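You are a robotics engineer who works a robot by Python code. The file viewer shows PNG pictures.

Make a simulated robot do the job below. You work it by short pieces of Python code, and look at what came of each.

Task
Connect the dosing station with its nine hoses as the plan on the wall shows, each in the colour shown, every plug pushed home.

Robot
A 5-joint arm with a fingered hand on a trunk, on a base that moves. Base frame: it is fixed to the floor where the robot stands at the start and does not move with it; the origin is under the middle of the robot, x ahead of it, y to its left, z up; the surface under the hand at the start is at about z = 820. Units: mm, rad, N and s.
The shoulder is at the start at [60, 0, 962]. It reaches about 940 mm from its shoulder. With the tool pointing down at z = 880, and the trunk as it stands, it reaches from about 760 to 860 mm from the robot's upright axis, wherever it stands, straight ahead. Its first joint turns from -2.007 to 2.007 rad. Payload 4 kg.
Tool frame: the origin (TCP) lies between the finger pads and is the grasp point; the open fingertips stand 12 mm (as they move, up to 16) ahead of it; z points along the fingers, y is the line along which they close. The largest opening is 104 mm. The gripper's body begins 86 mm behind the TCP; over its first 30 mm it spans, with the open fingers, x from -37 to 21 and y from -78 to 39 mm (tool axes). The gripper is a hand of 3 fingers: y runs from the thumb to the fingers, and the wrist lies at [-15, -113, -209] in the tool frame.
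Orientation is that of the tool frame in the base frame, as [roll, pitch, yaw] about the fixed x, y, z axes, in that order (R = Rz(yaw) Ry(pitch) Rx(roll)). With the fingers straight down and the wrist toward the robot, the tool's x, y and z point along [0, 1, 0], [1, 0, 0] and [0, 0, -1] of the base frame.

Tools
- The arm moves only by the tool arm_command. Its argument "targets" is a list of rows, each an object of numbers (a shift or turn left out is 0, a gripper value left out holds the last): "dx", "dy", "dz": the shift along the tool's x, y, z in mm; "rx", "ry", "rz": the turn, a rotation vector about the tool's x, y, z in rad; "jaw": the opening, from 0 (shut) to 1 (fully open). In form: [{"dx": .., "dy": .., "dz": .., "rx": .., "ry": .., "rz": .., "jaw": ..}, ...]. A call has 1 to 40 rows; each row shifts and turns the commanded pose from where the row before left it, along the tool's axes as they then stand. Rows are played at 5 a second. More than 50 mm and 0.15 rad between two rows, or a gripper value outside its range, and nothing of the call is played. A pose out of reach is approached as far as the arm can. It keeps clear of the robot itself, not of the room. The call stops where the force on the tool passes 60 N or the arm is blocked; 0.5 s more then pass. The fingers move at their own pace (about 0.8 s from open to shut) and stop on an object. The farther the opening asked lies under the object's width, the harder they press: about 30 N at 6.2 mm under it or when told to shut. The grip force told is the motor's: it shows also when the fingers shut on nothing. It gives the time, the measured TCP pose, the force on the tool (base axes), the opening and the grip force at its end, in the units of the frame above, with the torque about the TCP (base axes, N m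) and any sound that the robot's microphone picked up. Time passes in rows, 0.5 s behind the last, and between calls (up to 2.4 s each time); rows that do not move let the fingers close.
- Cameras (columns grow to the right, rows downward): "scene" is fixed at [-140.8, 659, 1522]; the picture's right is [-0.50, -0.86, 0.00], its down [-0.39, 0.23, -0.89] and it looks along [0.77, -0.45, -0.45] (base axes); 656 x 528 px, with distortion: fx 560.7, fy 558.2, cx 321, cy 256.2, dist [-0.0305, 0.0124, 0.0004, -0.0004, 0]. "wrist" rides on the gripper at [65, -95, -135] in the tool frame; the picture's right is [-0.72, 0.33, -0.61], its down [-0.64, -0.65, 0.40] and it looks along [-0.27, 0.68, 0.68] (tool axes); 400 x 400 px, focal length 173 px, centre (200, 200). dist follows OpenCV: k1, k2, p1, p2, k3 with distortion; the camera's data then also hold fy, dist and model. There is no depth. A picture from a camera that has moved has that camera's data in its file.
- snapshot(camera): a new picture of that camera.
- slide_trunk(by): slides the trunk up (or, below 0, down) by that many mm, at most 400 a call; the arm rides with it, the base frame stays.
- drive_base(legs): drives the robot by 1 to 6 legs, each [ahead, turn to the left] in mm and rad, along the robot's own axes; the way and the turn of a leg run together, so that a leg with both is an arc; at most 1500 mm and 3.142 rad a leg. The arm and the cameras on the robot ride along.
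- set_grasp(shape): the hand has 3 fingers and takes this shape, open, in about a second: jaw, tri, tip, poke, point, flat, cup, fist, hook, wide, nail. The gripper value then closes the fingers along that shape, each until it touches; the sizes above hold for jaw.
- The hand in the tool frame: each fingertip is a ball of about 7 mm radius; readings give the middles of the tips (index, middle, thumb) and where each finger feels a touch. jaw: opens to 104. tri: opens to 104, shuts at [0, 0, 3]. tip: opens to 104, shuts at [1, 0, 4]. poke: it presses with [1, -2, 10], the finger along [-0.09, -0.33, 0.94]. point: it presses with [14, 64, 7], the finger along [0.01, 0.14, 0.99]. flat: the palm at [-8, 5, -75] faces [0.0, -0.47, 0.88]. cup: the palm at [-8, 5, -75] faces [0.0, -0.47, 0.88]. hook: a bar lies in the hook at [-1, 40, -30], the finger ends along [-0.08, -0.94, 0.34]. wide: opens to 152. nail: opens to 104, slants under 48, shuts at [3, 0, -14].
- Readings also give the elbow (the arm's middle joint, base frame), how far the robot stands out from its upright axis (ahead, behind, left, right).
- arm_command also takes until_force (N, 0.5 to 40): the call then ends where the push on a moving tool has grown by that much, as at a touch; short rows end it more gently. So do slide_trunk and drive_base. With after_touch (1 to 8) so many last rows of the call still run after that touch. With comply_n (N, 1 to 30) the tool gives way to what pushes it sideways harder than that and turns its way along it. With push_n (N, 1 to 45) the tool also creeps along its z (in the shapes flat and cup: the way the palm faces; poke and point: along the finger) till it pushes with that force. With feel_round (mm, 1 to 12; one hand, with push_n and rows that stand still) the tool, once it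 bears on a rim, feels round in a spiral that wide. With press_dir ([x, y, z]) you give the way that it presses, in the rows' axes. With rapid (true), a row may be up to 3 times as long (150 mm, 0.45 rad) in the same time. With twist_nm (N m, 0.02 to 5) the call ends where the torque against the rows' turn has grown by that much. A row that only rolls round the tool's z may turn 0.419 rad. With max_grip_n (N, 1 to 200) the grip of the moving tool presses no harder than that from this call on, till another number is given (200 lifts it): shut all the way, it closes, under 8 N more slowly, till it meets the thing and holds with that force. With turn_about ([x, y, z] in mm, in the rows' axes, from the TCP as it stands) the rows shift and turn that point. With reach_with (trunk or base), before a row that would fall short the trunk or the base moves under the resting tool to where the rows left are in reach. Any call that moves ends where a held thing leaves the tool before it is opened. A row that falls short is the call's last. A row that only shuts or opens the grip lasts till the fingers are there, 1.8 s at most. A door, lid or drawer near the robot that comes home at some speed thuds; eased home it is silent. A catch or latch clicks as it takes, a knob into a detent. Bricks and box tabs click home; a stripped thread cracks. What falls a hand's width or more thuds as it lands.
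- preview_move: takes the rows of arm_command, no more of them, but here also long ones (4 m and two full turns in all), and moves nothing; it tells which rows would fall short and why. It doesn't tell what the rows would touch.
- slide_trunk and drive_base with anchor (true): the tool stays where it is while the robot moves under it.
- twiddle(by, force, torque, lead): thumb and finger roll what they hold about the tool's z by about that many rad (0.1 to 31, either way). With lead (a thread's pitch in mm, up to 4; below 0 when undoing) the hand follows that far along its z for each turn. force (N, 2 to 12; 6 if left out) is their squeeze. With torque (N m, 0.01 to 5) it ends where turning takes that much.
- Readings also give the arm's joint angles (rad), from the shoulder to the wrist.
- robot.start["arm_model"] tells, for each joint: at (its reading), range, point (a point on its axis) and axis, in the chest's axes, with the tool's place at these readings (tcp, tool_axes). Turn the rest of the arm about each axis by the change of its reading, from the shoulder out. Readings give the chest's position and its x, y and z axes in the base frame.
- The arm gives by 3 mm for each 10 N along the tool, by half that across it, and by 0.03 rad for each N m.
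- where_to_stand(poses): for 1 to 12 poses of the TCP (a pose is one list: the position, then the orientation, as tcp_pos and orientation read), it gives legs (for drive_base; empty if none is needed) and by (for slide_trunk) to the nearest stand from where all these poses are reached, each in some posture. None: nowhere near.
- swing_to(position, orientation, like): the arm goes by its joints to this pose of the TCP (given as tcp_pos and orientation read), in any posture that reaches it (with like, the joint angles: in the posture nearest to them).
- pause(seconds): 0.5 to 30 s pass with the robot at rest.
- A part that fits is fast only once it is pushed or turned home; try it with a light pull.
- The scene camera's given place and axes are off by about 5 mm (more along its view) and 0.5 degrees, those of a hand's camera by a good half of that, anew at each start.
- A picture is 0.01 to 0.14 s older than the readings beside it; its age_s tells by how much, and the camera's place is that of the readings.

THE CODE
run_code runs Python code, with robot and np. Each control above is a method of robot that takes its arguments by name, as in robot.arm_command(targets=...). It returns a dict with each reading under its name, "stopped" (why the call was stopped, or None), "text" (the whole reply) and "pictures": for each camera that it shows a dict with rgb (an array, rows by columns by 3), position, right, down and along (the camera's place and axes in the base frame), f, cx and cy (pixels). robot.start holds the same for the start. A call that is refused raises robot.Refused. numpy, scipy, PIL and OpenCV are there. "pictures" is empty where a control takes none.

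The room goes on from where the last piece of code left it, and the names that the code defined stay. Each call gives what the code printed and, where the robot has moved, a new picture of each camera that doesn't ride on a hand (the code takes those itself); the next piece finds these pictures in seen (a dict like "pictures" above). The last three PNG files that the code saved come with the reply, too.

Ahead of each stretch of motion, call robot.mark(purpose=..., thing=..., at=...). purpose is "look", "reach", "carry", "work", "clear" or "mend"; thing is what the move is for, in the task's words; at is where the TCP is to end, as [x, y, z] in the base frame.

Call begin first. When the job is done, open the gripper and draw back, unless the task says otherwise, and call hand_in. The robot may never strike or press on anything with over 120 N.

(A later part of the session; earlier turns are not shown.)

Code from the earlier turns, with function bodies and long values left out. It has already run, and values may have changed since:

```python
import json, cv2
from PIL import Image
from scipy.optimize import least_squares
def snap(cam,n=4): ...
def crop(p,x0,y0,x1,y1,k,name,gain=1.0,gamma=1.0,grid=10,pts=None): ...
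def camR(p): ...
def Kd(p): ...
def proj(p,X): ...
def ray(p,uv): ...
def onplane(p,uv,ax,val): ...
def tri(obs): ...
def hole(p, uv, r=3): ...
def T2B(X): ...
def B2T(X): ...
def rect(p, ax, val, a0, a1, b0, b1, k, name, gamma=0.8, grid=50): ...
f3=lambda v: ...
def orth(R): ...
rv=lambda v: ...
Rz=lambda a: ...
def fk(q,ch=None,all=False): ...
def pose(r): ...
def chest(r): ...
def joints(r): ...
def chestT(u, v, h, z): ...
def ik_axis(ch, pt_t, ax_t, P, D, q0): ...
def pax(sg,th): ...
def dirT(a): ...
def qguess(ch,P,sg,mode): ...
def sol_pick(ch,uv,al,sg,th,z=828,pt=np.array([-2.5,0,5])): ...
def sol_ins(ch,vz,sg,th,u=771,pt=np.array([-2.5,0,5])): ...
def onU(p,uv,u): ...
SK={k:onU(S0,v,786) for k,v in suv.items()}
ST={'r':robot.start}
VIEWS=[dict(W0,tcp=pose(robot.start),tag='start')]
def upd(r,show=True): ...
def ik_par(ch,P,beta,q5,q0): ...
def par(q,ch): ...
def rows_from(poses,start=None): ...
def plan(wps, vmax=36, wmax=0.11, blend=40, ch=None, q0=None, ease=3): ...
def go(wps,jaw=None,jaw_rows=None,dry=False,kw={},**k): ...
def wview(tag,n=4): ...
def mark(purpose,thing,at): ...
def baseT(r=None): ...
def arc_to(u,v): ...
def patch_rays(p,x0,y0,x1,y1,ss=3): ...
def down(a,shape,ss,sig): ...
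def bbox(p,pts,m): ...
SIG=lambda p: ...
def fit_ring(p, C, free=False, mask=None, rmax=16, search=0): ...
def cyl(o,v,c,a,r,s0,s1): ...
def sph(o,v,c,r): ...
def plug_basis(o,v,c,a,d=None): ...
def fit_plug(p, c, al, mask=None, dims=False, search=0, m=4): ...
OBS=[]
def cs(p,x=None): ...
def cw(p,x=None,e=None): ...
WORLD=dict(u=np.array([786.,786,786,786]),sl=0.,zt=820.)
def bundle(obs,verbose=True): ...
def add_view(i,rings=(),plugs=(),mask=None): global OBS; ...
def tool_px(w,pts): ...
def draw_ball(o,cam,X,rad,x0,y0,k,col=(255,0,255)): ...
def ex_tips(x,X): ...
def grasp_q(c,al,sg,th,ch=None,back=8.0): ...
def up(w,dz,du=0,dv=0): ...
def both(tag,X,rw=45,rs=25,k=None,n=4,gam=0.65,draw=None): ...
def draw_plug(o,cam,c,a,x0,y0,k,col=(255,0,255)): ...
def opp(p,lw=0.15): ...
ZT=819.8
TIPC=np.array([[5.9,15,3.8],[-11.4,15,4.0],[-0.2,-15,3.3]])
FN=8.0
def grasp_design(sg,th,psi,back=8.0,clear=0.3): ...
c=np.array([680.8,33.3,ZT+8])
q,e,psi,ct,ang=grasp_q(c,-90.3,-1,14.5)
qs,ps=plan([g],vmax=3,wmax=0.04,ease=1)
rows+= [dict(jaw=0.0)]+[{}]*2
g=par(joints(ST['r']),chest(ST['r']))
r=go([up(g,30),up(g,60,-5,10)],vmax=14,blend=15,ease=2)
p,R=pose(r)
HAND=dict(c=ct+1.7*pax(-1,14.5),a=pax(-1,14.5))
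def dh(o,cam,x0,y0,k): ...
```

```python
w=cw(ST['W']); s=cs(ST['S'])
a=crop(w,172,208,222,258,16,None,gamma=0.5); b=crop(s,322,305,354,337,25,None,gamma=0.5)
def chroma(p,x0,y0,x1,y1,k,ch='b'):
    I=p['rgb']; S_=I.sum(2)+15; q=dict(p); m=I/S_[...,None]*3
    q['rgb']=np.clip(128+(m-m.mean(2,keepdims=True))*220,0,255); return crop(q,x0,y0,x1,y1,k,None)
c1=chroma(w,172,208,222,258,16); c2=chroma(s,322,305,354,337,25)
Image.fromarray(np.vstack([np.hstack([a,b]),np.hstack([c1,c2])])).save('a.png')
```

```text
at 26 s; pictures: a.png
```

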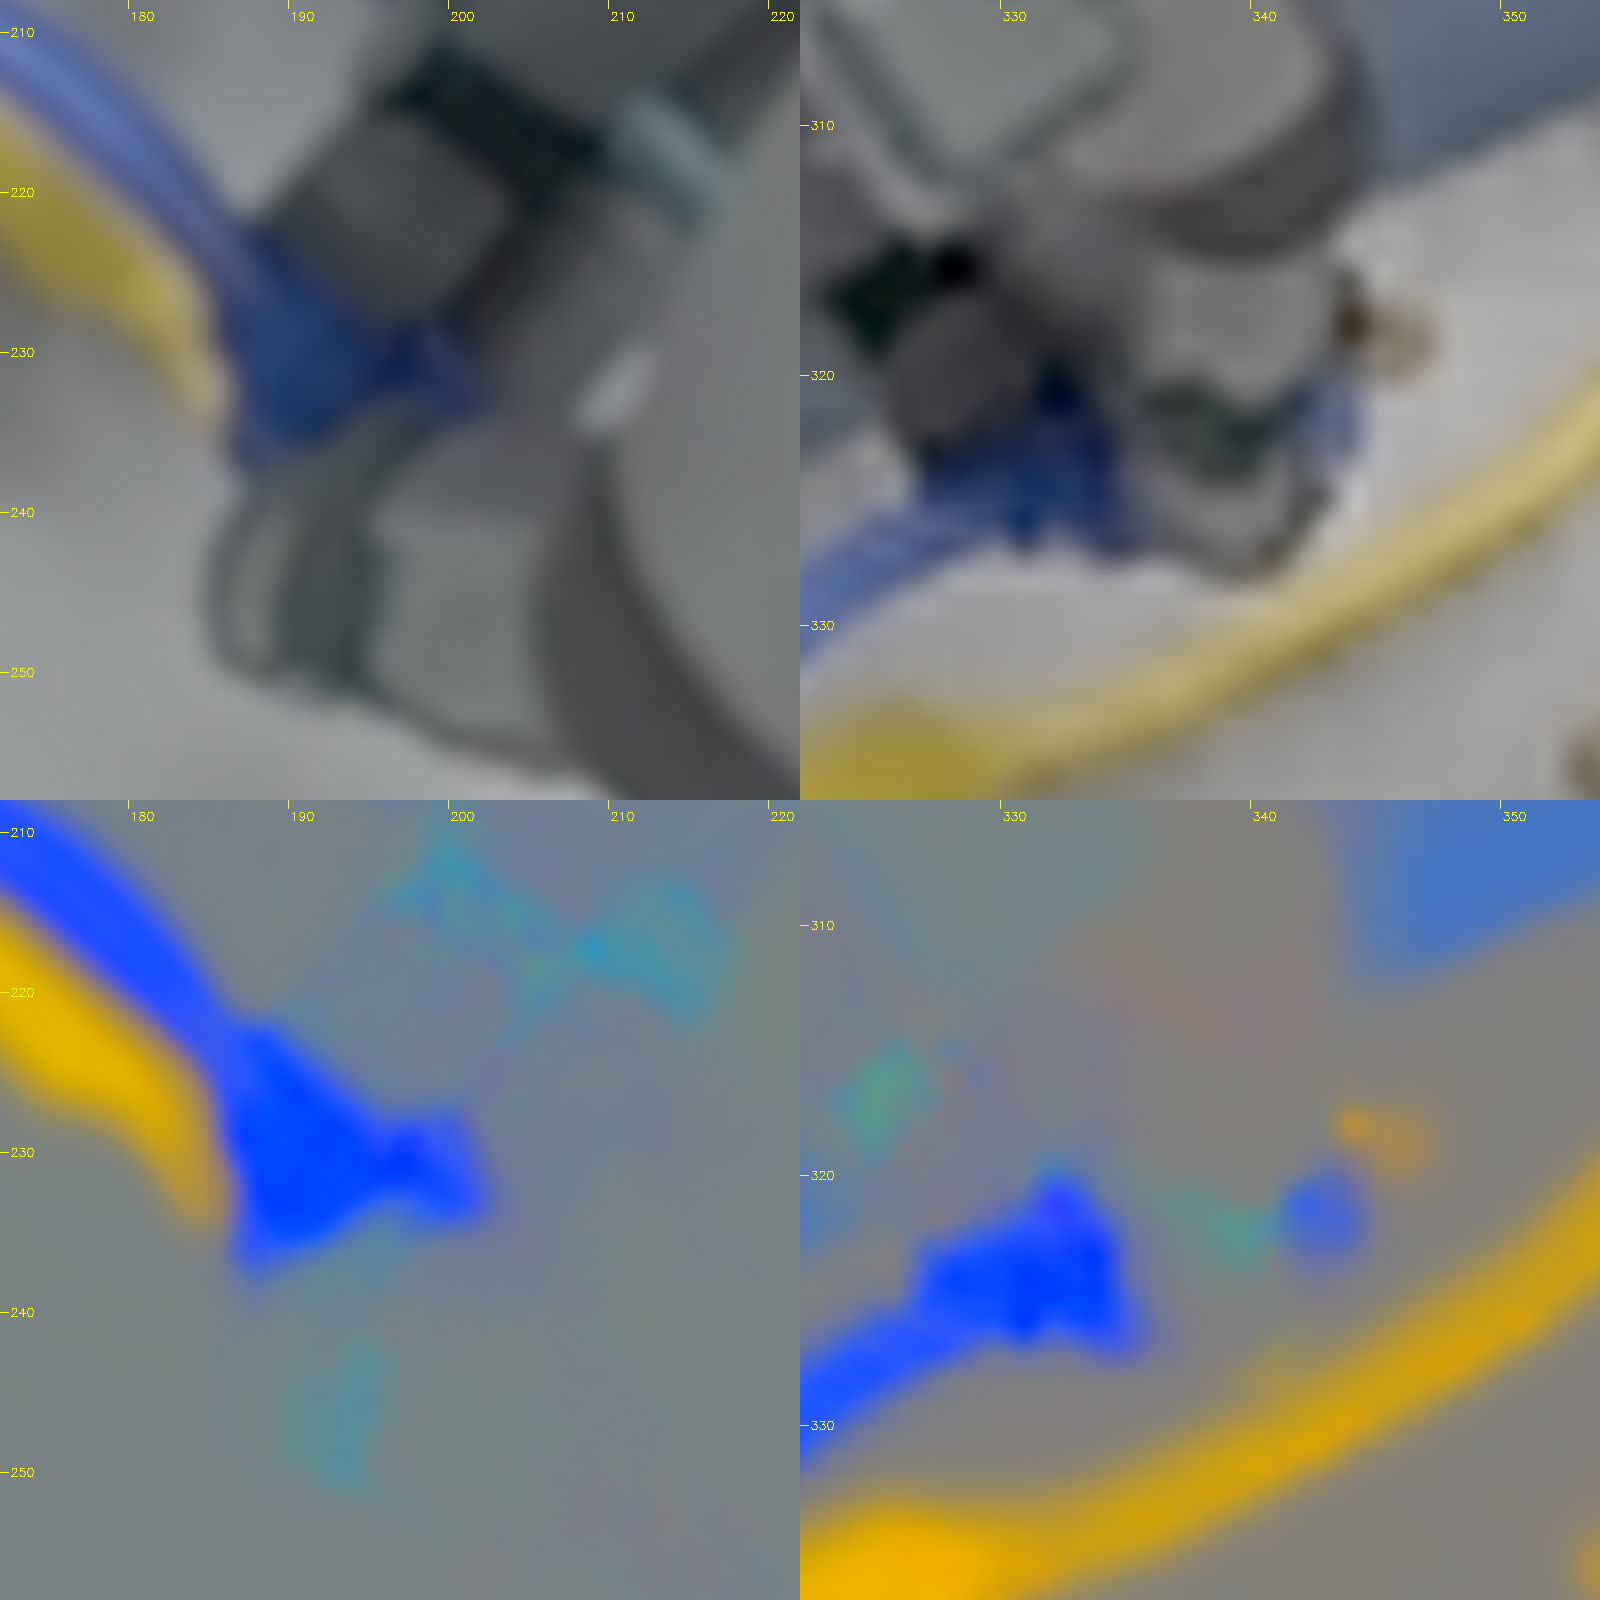

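```python
def hand_fit(kp,c0,a0,sc=(3,1.5,2.5),sa=0.12,extra=None):
    # kp: list of (cam, tcp pose, s along plug axis from body centre, uv, sigma px)
    e1=np.array([0,1.,0]); e1=e1-a0*(e1@a0); e1/=np.linalg.norm(e1); e2=np.cross(a0,e1)
    def un(x):
        a=a0+x[3]*e1+x[4]*e2; return c0+x[0]*a0+x[1]*e1+x[2]*e2,a/np.linalg.norm(a)
    def f(x):
        c,a=un(x); out=[x[:3]/np.array(sc),x[3:]/sa]
        for cam,(p,R),s_,uv,sg in kp: out.append((proj(cam,p+R@(c+s_*a))[0]-uv)/sg)
        if extra: out.append(extra(c,a))
        return np.concatenate(out)
    s_=least_squares(f,np.zeros(5)); c,a=un(s_.x)
    print('c',c,'a',a,'theta',np.degrees(np.arcsin(a[2])).round(1),'yaw',np.degrees(np.arcsin(a[1])).round(1),'tip',c+26*a,'res',s_.fun[5:].round(1),'sd',np.sqrt(np.diag(np.linalg.inv(s_.jac.T@s_.jac))).round(2))
    return dict(c=c,a=a)
P=pose(ST['r'])
KP=[(s,P,25,(345.7,318.6),0.4),(s,P,-12,(332.8,323.8),0.6),(s,P,-20,(329.3,324.8),0.8),(w,P,-12,(192.5,232),1.0),(w,P,-20,(188.3,226.8),1.0)]
HAND=hand_fit(KP,HAND['c'],HAND['a'])
def show(X=None,rw=25,rs=16,gam=0.5,draw=dh,name='b.png',extra=None):
    p,R=pose(ST['r']); X=p+R@HAND['c'] if X is None else X; out=[]
    for cam,r_ in((cw(ST['W']),rw),(cs(ST['S']),rs)):
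        c=proj(cam,X)[0].round(); kk=400/r_
        o=crop(cam,c[0]-r_,c[1]-r_,c[0]+r_,c[1]+r_,kk,None,gamma=gam); o2=o.copy()
        if draw: draw(o,cam,c[0]-r_,c[1]-r_,kk)
        if extra: extra(o,cam,c[0]-r_,c[1]-r_,kk)
        out.append(np.vstack([o[:799,:799],o2[:799,:799]]))
    Image.fromarray(np.hstack(out)).save(name)
show()
```

```text
c [-10.18   0.61   6.41] a [-0.93  0.05  0.36] theta 21.1 yaw 3.0 tip [-34.4    2.    15.77] res [ 0.3 -0.   0.2 -0.4  1.  -0.2 -0.8 -0.7 -0.4 -0.3] sd [1.16 1.18 1.24 0.03 0.03]
at 26 s; pictures: b.png
```

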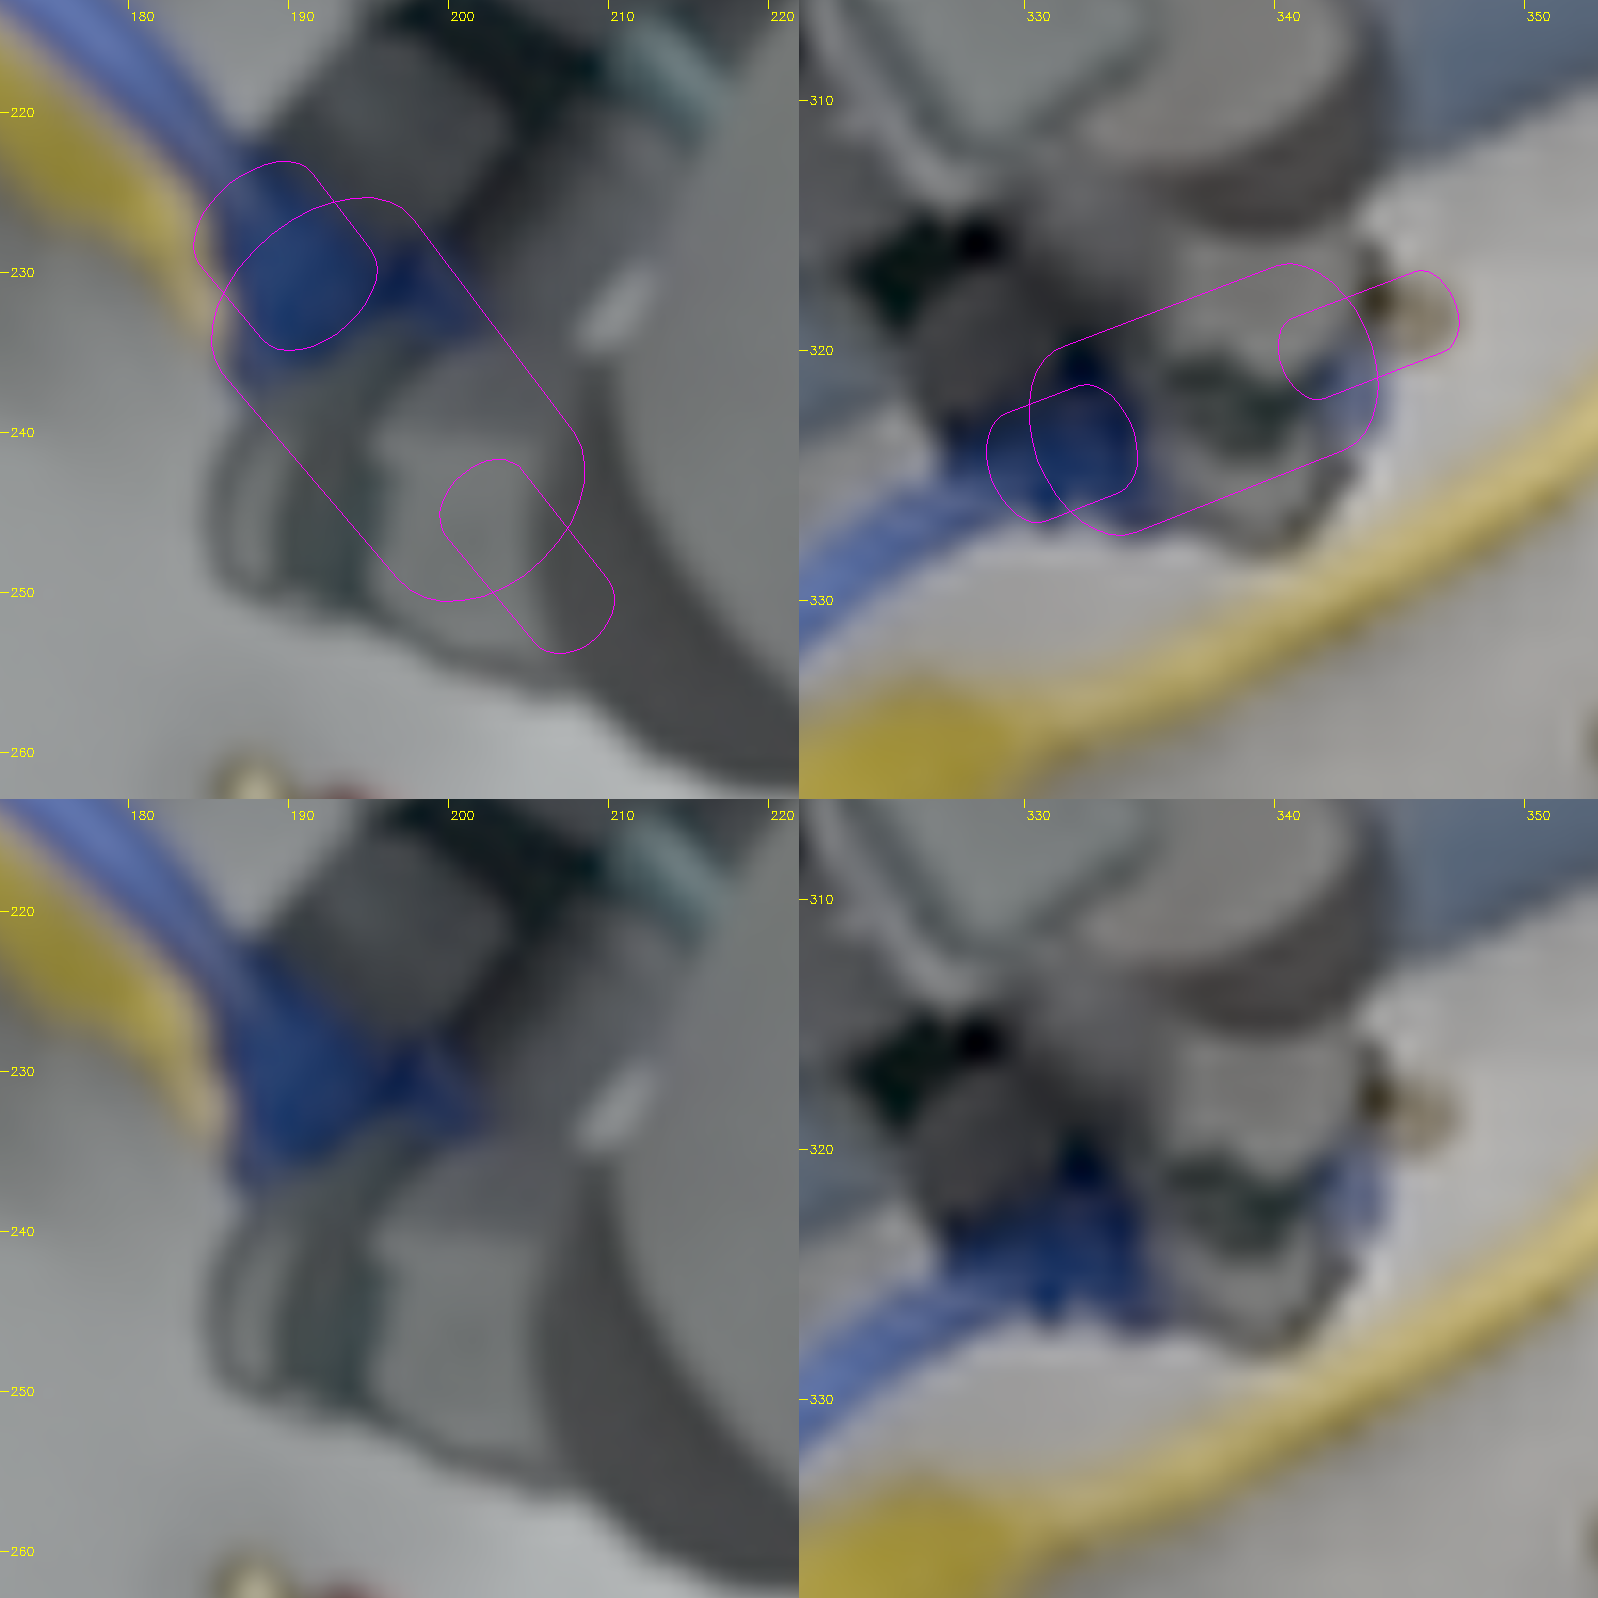

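```python
HS=np.array([(6,13,4,7),(-11,13,4,7),(7,24,-14,9),(-12,24,-14,9),(9,36,-38,10),(-13,36,-38,10),(12,30,-72,12),(-15,30,-72,13),(0,-13,3,8),(0,-26,-17,10),(4,-33,-40,12),(4,-25,-65,19),(-8,-20,-100,29),(-15,-55,-132,37),(-15,-80,-165,45),(-15,-113,-209,42),(67.4,-101,-141,15)],float)
BOX={'can':([769,201,820],[890,521,1016]),'dos':([767,-169,820],[890,171,1080]),'disp':([765,-520,962],[890,-200,1070]),'mains':([766,-268,1070],[890,-202,1143]),'tray':([765,-520,820],[890,-200,828]),'wall':([885,-2000,0],[990,2000,3000])}
DONE={}
def clearance(ps,skip=()):
    best={}
    for p,R in ps:
        X=B2T(p+HS[:,:3]@R.T)
        obs=dict(BOX)
        for k in DONE:
            if k not in skip: obs['plug '+k]=(SK[k]+[-45,-5,-5],SK[k]+[0,5,5])
        for k,(lo,hi) in obs.items():
            d=np.linalg.norm(np.maximum(0,np.maximum(np.array(lo)-X,X-np.array(hi))),axis=1)-HS[:,3]; i=int(d.argmin())
            if k not in best or d[i]<best[k][0]: best[k]=(round(float(d[i]),1),i)
    return {k:v for k,v in best.items() if v[0]<30}
NIN=lambda:dirT(-np.degrees(WORLD['sl']*1e-3))
def ins_q(k,stand,off=(0,0),ch=None,hand=None,q0=None):
    ch=ch or chest(ST['r']); H=hand or HAND; sg=np.sign(H['a'][0])
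    P=T2B(SK[k]+[0,off[0],off[1]])-NIN()*stand
    q,e=ik_axis(ch,H['c']+26*H['a'],H['a'],P,NIN(),qguess(ch,P,sg,'ins') if q0 is None else q0)
    assert e<0.05,(q,e); return q
def tipT(r=None):
    p,R=pose(r or ST['r']); a=B2T(R@HAND['a']); return B2T(p+R@(HAND['c']+26*HAND['a'])),np.degrees([np.arctan2(a[1],a[0]),np.arcsin(a[2])])
ch=chest(ST['r'])
q=ins_q('GLASS',25); g=par(q,ch); print(q,B2T(g[:3]))
wp=[up(g,12,-25,-10),g]
qs,ps=go(wp,dry=True,vmax=28); print(clearance(ps),clearance([fk(ins_q('GLASS',-14),ch)]))
mark('carry','blue hose, right plug to GLASS',g[:3])
r=go(wp,vmax=28); print(tipT())
both('pre_GLASS',T2B(SK['GLASS']),n=6)
def dsock(k):
    def f(o,cam,x0,y0,kk):
        t=np.linspace(0,2*np.pi,32)
        for rad in (11.2,3.7):
            P=proj(cam,T2B(SK[k]+np.c_[0*t,np.cos(t),np.sin(t)]*rad)); cv2.polylines(o,[((P-[x0,y0])*kk).round().astype(np.int32)],True,(0,255,255),1)
    return f
p,R=pose(r); show(p+R@(HAND['c']+15*HAND['a']),rw=35,rs=22,extra=dsock('GLASS'))
```

```text
[ 1.27  0.5   1.51  0.8  -1.68] [706.06 243.29 897.27]
16 rows max 16.6 0.131 every row is in reach
{} {'can': (4.5, 1)}
16 rows max 16.6 0.131 every row is in reach
t 29.8 stop None tcpT [706.23 242.61 896.4 ] F_T [ 0.14 -0.43  0.4 ] Tq [-0.03 -0.01  0.04] w 7.5 gf 25.1 tips [[4.1, 9.2, 3.0], [-10.3, 12.7, 3.8], [-5.2, -10.9, 1.5]] q [ 1.28  0.51  1.5   0.81 -1.68] base [ 94.96 182.01] 77.1 cz 962.2 {'touch': [[3.5, 7.2, 4.8], [-10.8, 8.6, 5.8], [-3.9, -7.3, 2.9]], "joints allow a turn about the tool's z of": [0.349, 0.0]}
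  err [ 0.17 -0.68 -0.87] [-0.6  6.1 -0.3]
(array([744.03, 240.99, 894.32]), array([-0.35, -0.35]))
at 30 s; pictures: scene, a.png, b.png
```

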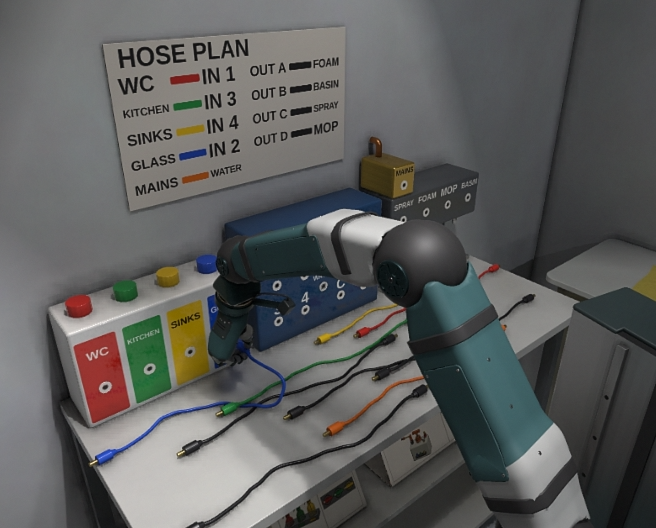

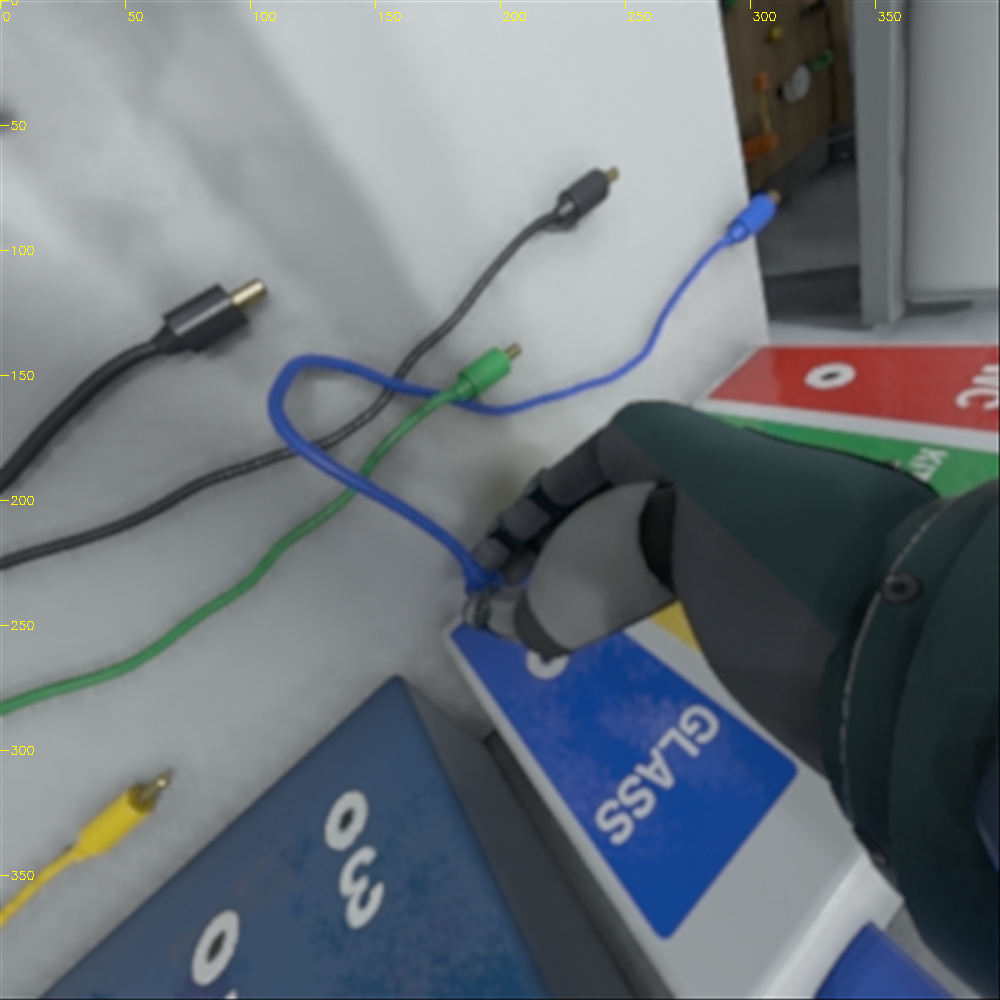

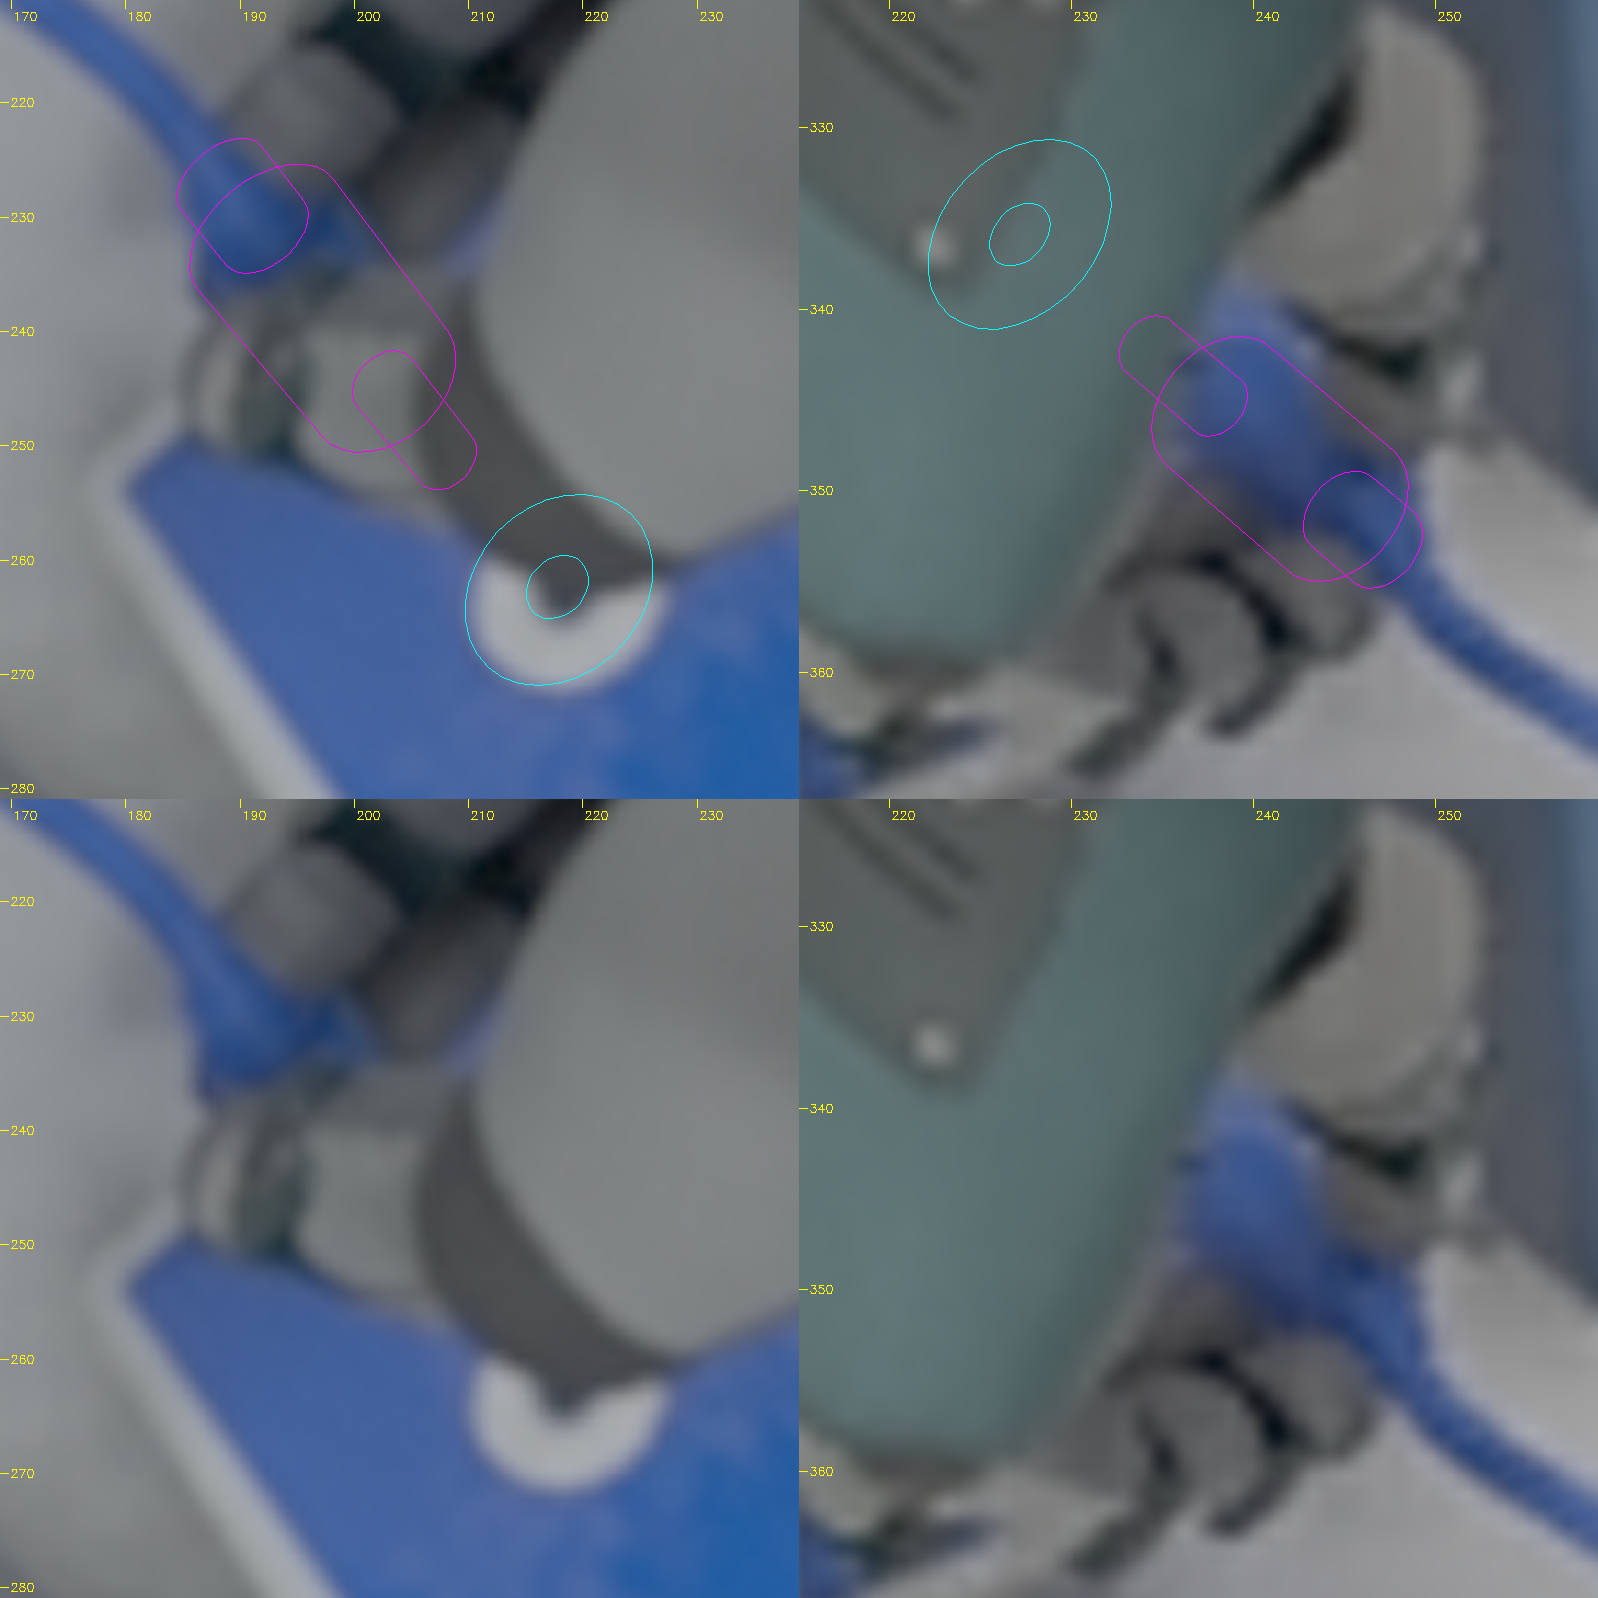

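```python
HG=np.ones((400,400),np.uint8)
cv2.fillPoly(HG,[np.array([(183,222),(191,208),(197,201),(210,187),(238,167),(252,157),(275,158),(360,181),(400,188),(400,400),(385,400),(335,337),(300,304),(268,262),(262,246),(229,262),(221,265),(214,264),(206,258),(194,255),(183,251)],np.int32)],0)
HG=HG>0
i=len(VIEWS)-1
add_view(i,['1','3','WC','GLASS'],mask=HG); add_view(i-1,['1','3','4','GLASS'],mask=HG)
OBS=[o for o in OBS if not(o[0]==4 and o[1] in('bR','yL'))]
bundle(OBS); print(SK['GLASS'])
s=cs(ST['S']); w=cw(ST['W'])
a=crop(s,228,330,260,362,25,None,gamma=0.5); b=chroma(s,228,330,260,362,25)
a2=crop(w,172,208,222,258,16,None,gamma=0.5); b2=chroma(w,172,208,222,258,16)
Image.fromarray(np.vstack([np.hstack([a,b]),np.hstack([a2,b2])])).save('a.png')
```

```text
8 1 [0. 0. 0.] 1.7; 8 3 [0.   1.55 1.72] 7.8; 8 WC [0.   0.48 0.72] 11.0; 8 GLASS [0.   0.95 1.5 ] 3.9; 
7 1 [0.   0.54 0.45] 7.4; 7 3 [0.   0.59 0.21] 9.2; 7 4 [0.   0.51 0.34] 8.4; 7 GLASS [0.   0.46 0.27] 8.5; 
scene [-4.28 -4.36 -2.95 -2.34  1.39  5.74] wrist [ 1.54  0.91 -6.92 -1.22 -3.79 -2.29] +- [0.44 0.42 0.64 1.36 1.3  1.4 ] 
u [767.42 767.58 767.4  767.58] +- 0.5178903566214001 slope 5.392128640040071 zt 821.0318678980088 +- 0.7233313005159597 sd GLASS [0.5  0.65]
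S rms 0.13  []
0 rms 0.13 [-0.07  0.12  0.    0.06  0.24 -0.44] []
1 rms 0.12 [ 1.17 -0.45  0.87 -0.79 -0.86  0.06] []
2 rms 0.12 [ 0.13  0.7   0.01  0.93 -0.01  0.82] []
3 rms 0.1 [-0.65  0.02 -0.57 -0.08  0.3  -0.31] []
4 rms 0.07 [-0.08  0.22  0.08 -0.3   0.02  0.16] []
7 rms 0.09 [ 0.02 -0.34 -0.12  0.11  0.   -0.21] []
8 rms 0.42 [-0.09 -0.05 -0.16 -0.49  0.56 -0.23] []
[768.72 241.99 895.86]
at 30 s; pictures: a.png
```

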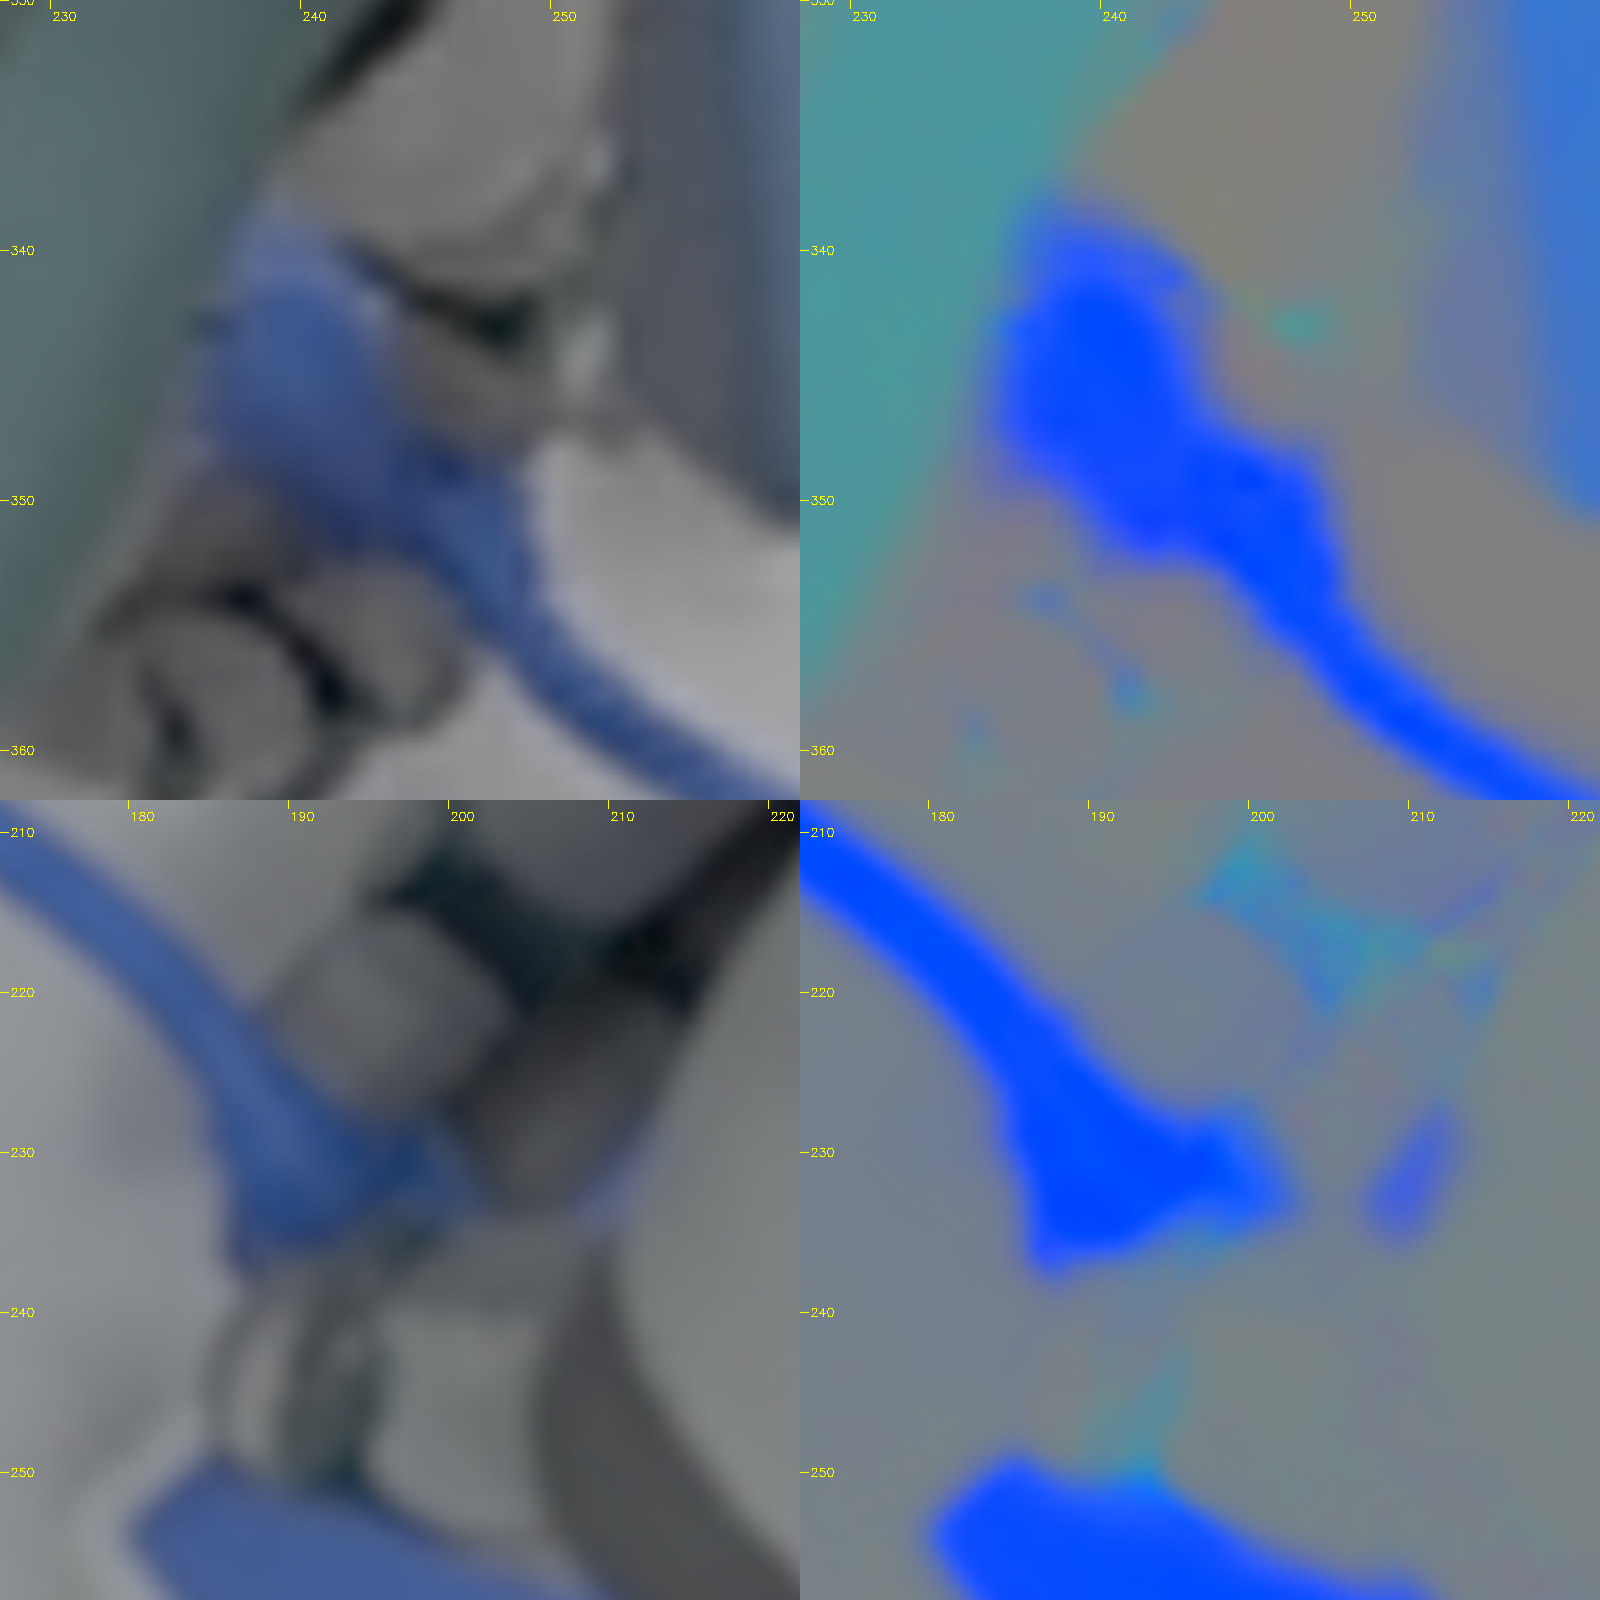

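```python
OBS=[o for o in OBS if not(o[0]==8 and o[1]=='1')]; bundle(OBS,False); print(SK['GLASS'])
P=pose(ST['r']); s=cs(ST['S']); w=cw(ST['W'])
KP=[(cs(k[0]) if k[0]['f']>300 else cw(k[0]),)+k[1:] for k in KP]
KP+=[(s,P,-20,(247.3,352.6),0.6),(s,P,-12,(245.3,350.2),0.6),(s,P,12,(238.6,344.9),0.7),(w,P,-12,(192.7,232.3),1.0)]
HAND=hand_fit(KP,ct+1.7*pax(-1,14.5),pax(-1,16)); print(tipT())
ch=chest(ST['r'])
g1=par(ins_q('GLASS',12),ch); g2=par(ins_q('GLASS',-15),ch)
mark('work','blue hose, right plug into GLASS',g2[:3])
r=go([g1,g2],vmax=3.5,blend=3,ease=1,kw=dict(until_force=3.0)); print(tipT(),SK['GLASS'])
both('ins_GLASS',T2B(SK['GLASS']),n=4)
p,R=pose(r); show(p+R@(HAND['c']+15*HAND['a']),rw=35,rs=22,extra=dsock('GLASS'))
```

```text
scene [-4.56 -3.54 -2.53 -2.3   1.74  5.96] wrist [ 1.19  0.78 -7.2  -1.12 -2.56 -1.58] +- [0.45 0.42 0.63 1.36 1.3  1.39] 
u [767.44 767.66 767.48 767.66] +- 0.5191680631292505 slope 5.940300951244933 zt 821.0007838808712 +- 0.727057961311057 sd GLASS [0.48 0.65]
[768.88 242.23 895.95]
c [-9.73 -0.12  5.25] a [-0.93  0.06  0.37] theta 21.8 yaw 3.7 tip [-33.81   1.56  14.91] res [ 0.5 -0.   0.6 -0.6  1.3 -0.3 -0.4 -0.3  0.1  0.2  0.6  0.2  0.1  1.  -0.   0.4 -0.2 -0.6] sd [0.79 0.65 0.84 0.03 0.03]
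(array([743.16, 241.03, 895.04]), array([-0.27, -1.34]))
13 rows max 3.3 0.006 every row is in reach
t 32.5 stop stopped in row 11: the force on the tool changed by as much as was asked; the commanded pose now lies on the row's line, as far along as the tool got tcpT [736.79 244.56 896.5 ] F_T [ 0.73  0.8  -0.9 ] Tq [-0.01  0.    0.01] w 7.5 gf 24.6 tips [[4.1, 9.2, 3.0], [-10.3, 12.7, 3.8], [-5.2, -10.9, 1.5]] q [ 1.28  0.58  1.39  0.83 -1.68] base [ 94.96 182.01] 77.1 cz 962.2 {'touch': [[2.7, 7.0, 3.9], [-11.5, 8.5, 6.1], [-4.7, -6.7, 3.3]], "joints allow a turn about the tool's z of": [0.349, 0.0], 'stopped in row 11': "the force on the tool changed by as much as was asked; the commanded pose now lies on the row's line, as far along as the tool got"}
  err [-10.15   0.8    0.04] [ 1.7 -2.6 -0.4]
(array([773.73, 242.92, 896.09]), array([-0.37,  0.15])) [768.88 242.23 895.95]
at 33 s; pictures: scene, a.png, b.png
```

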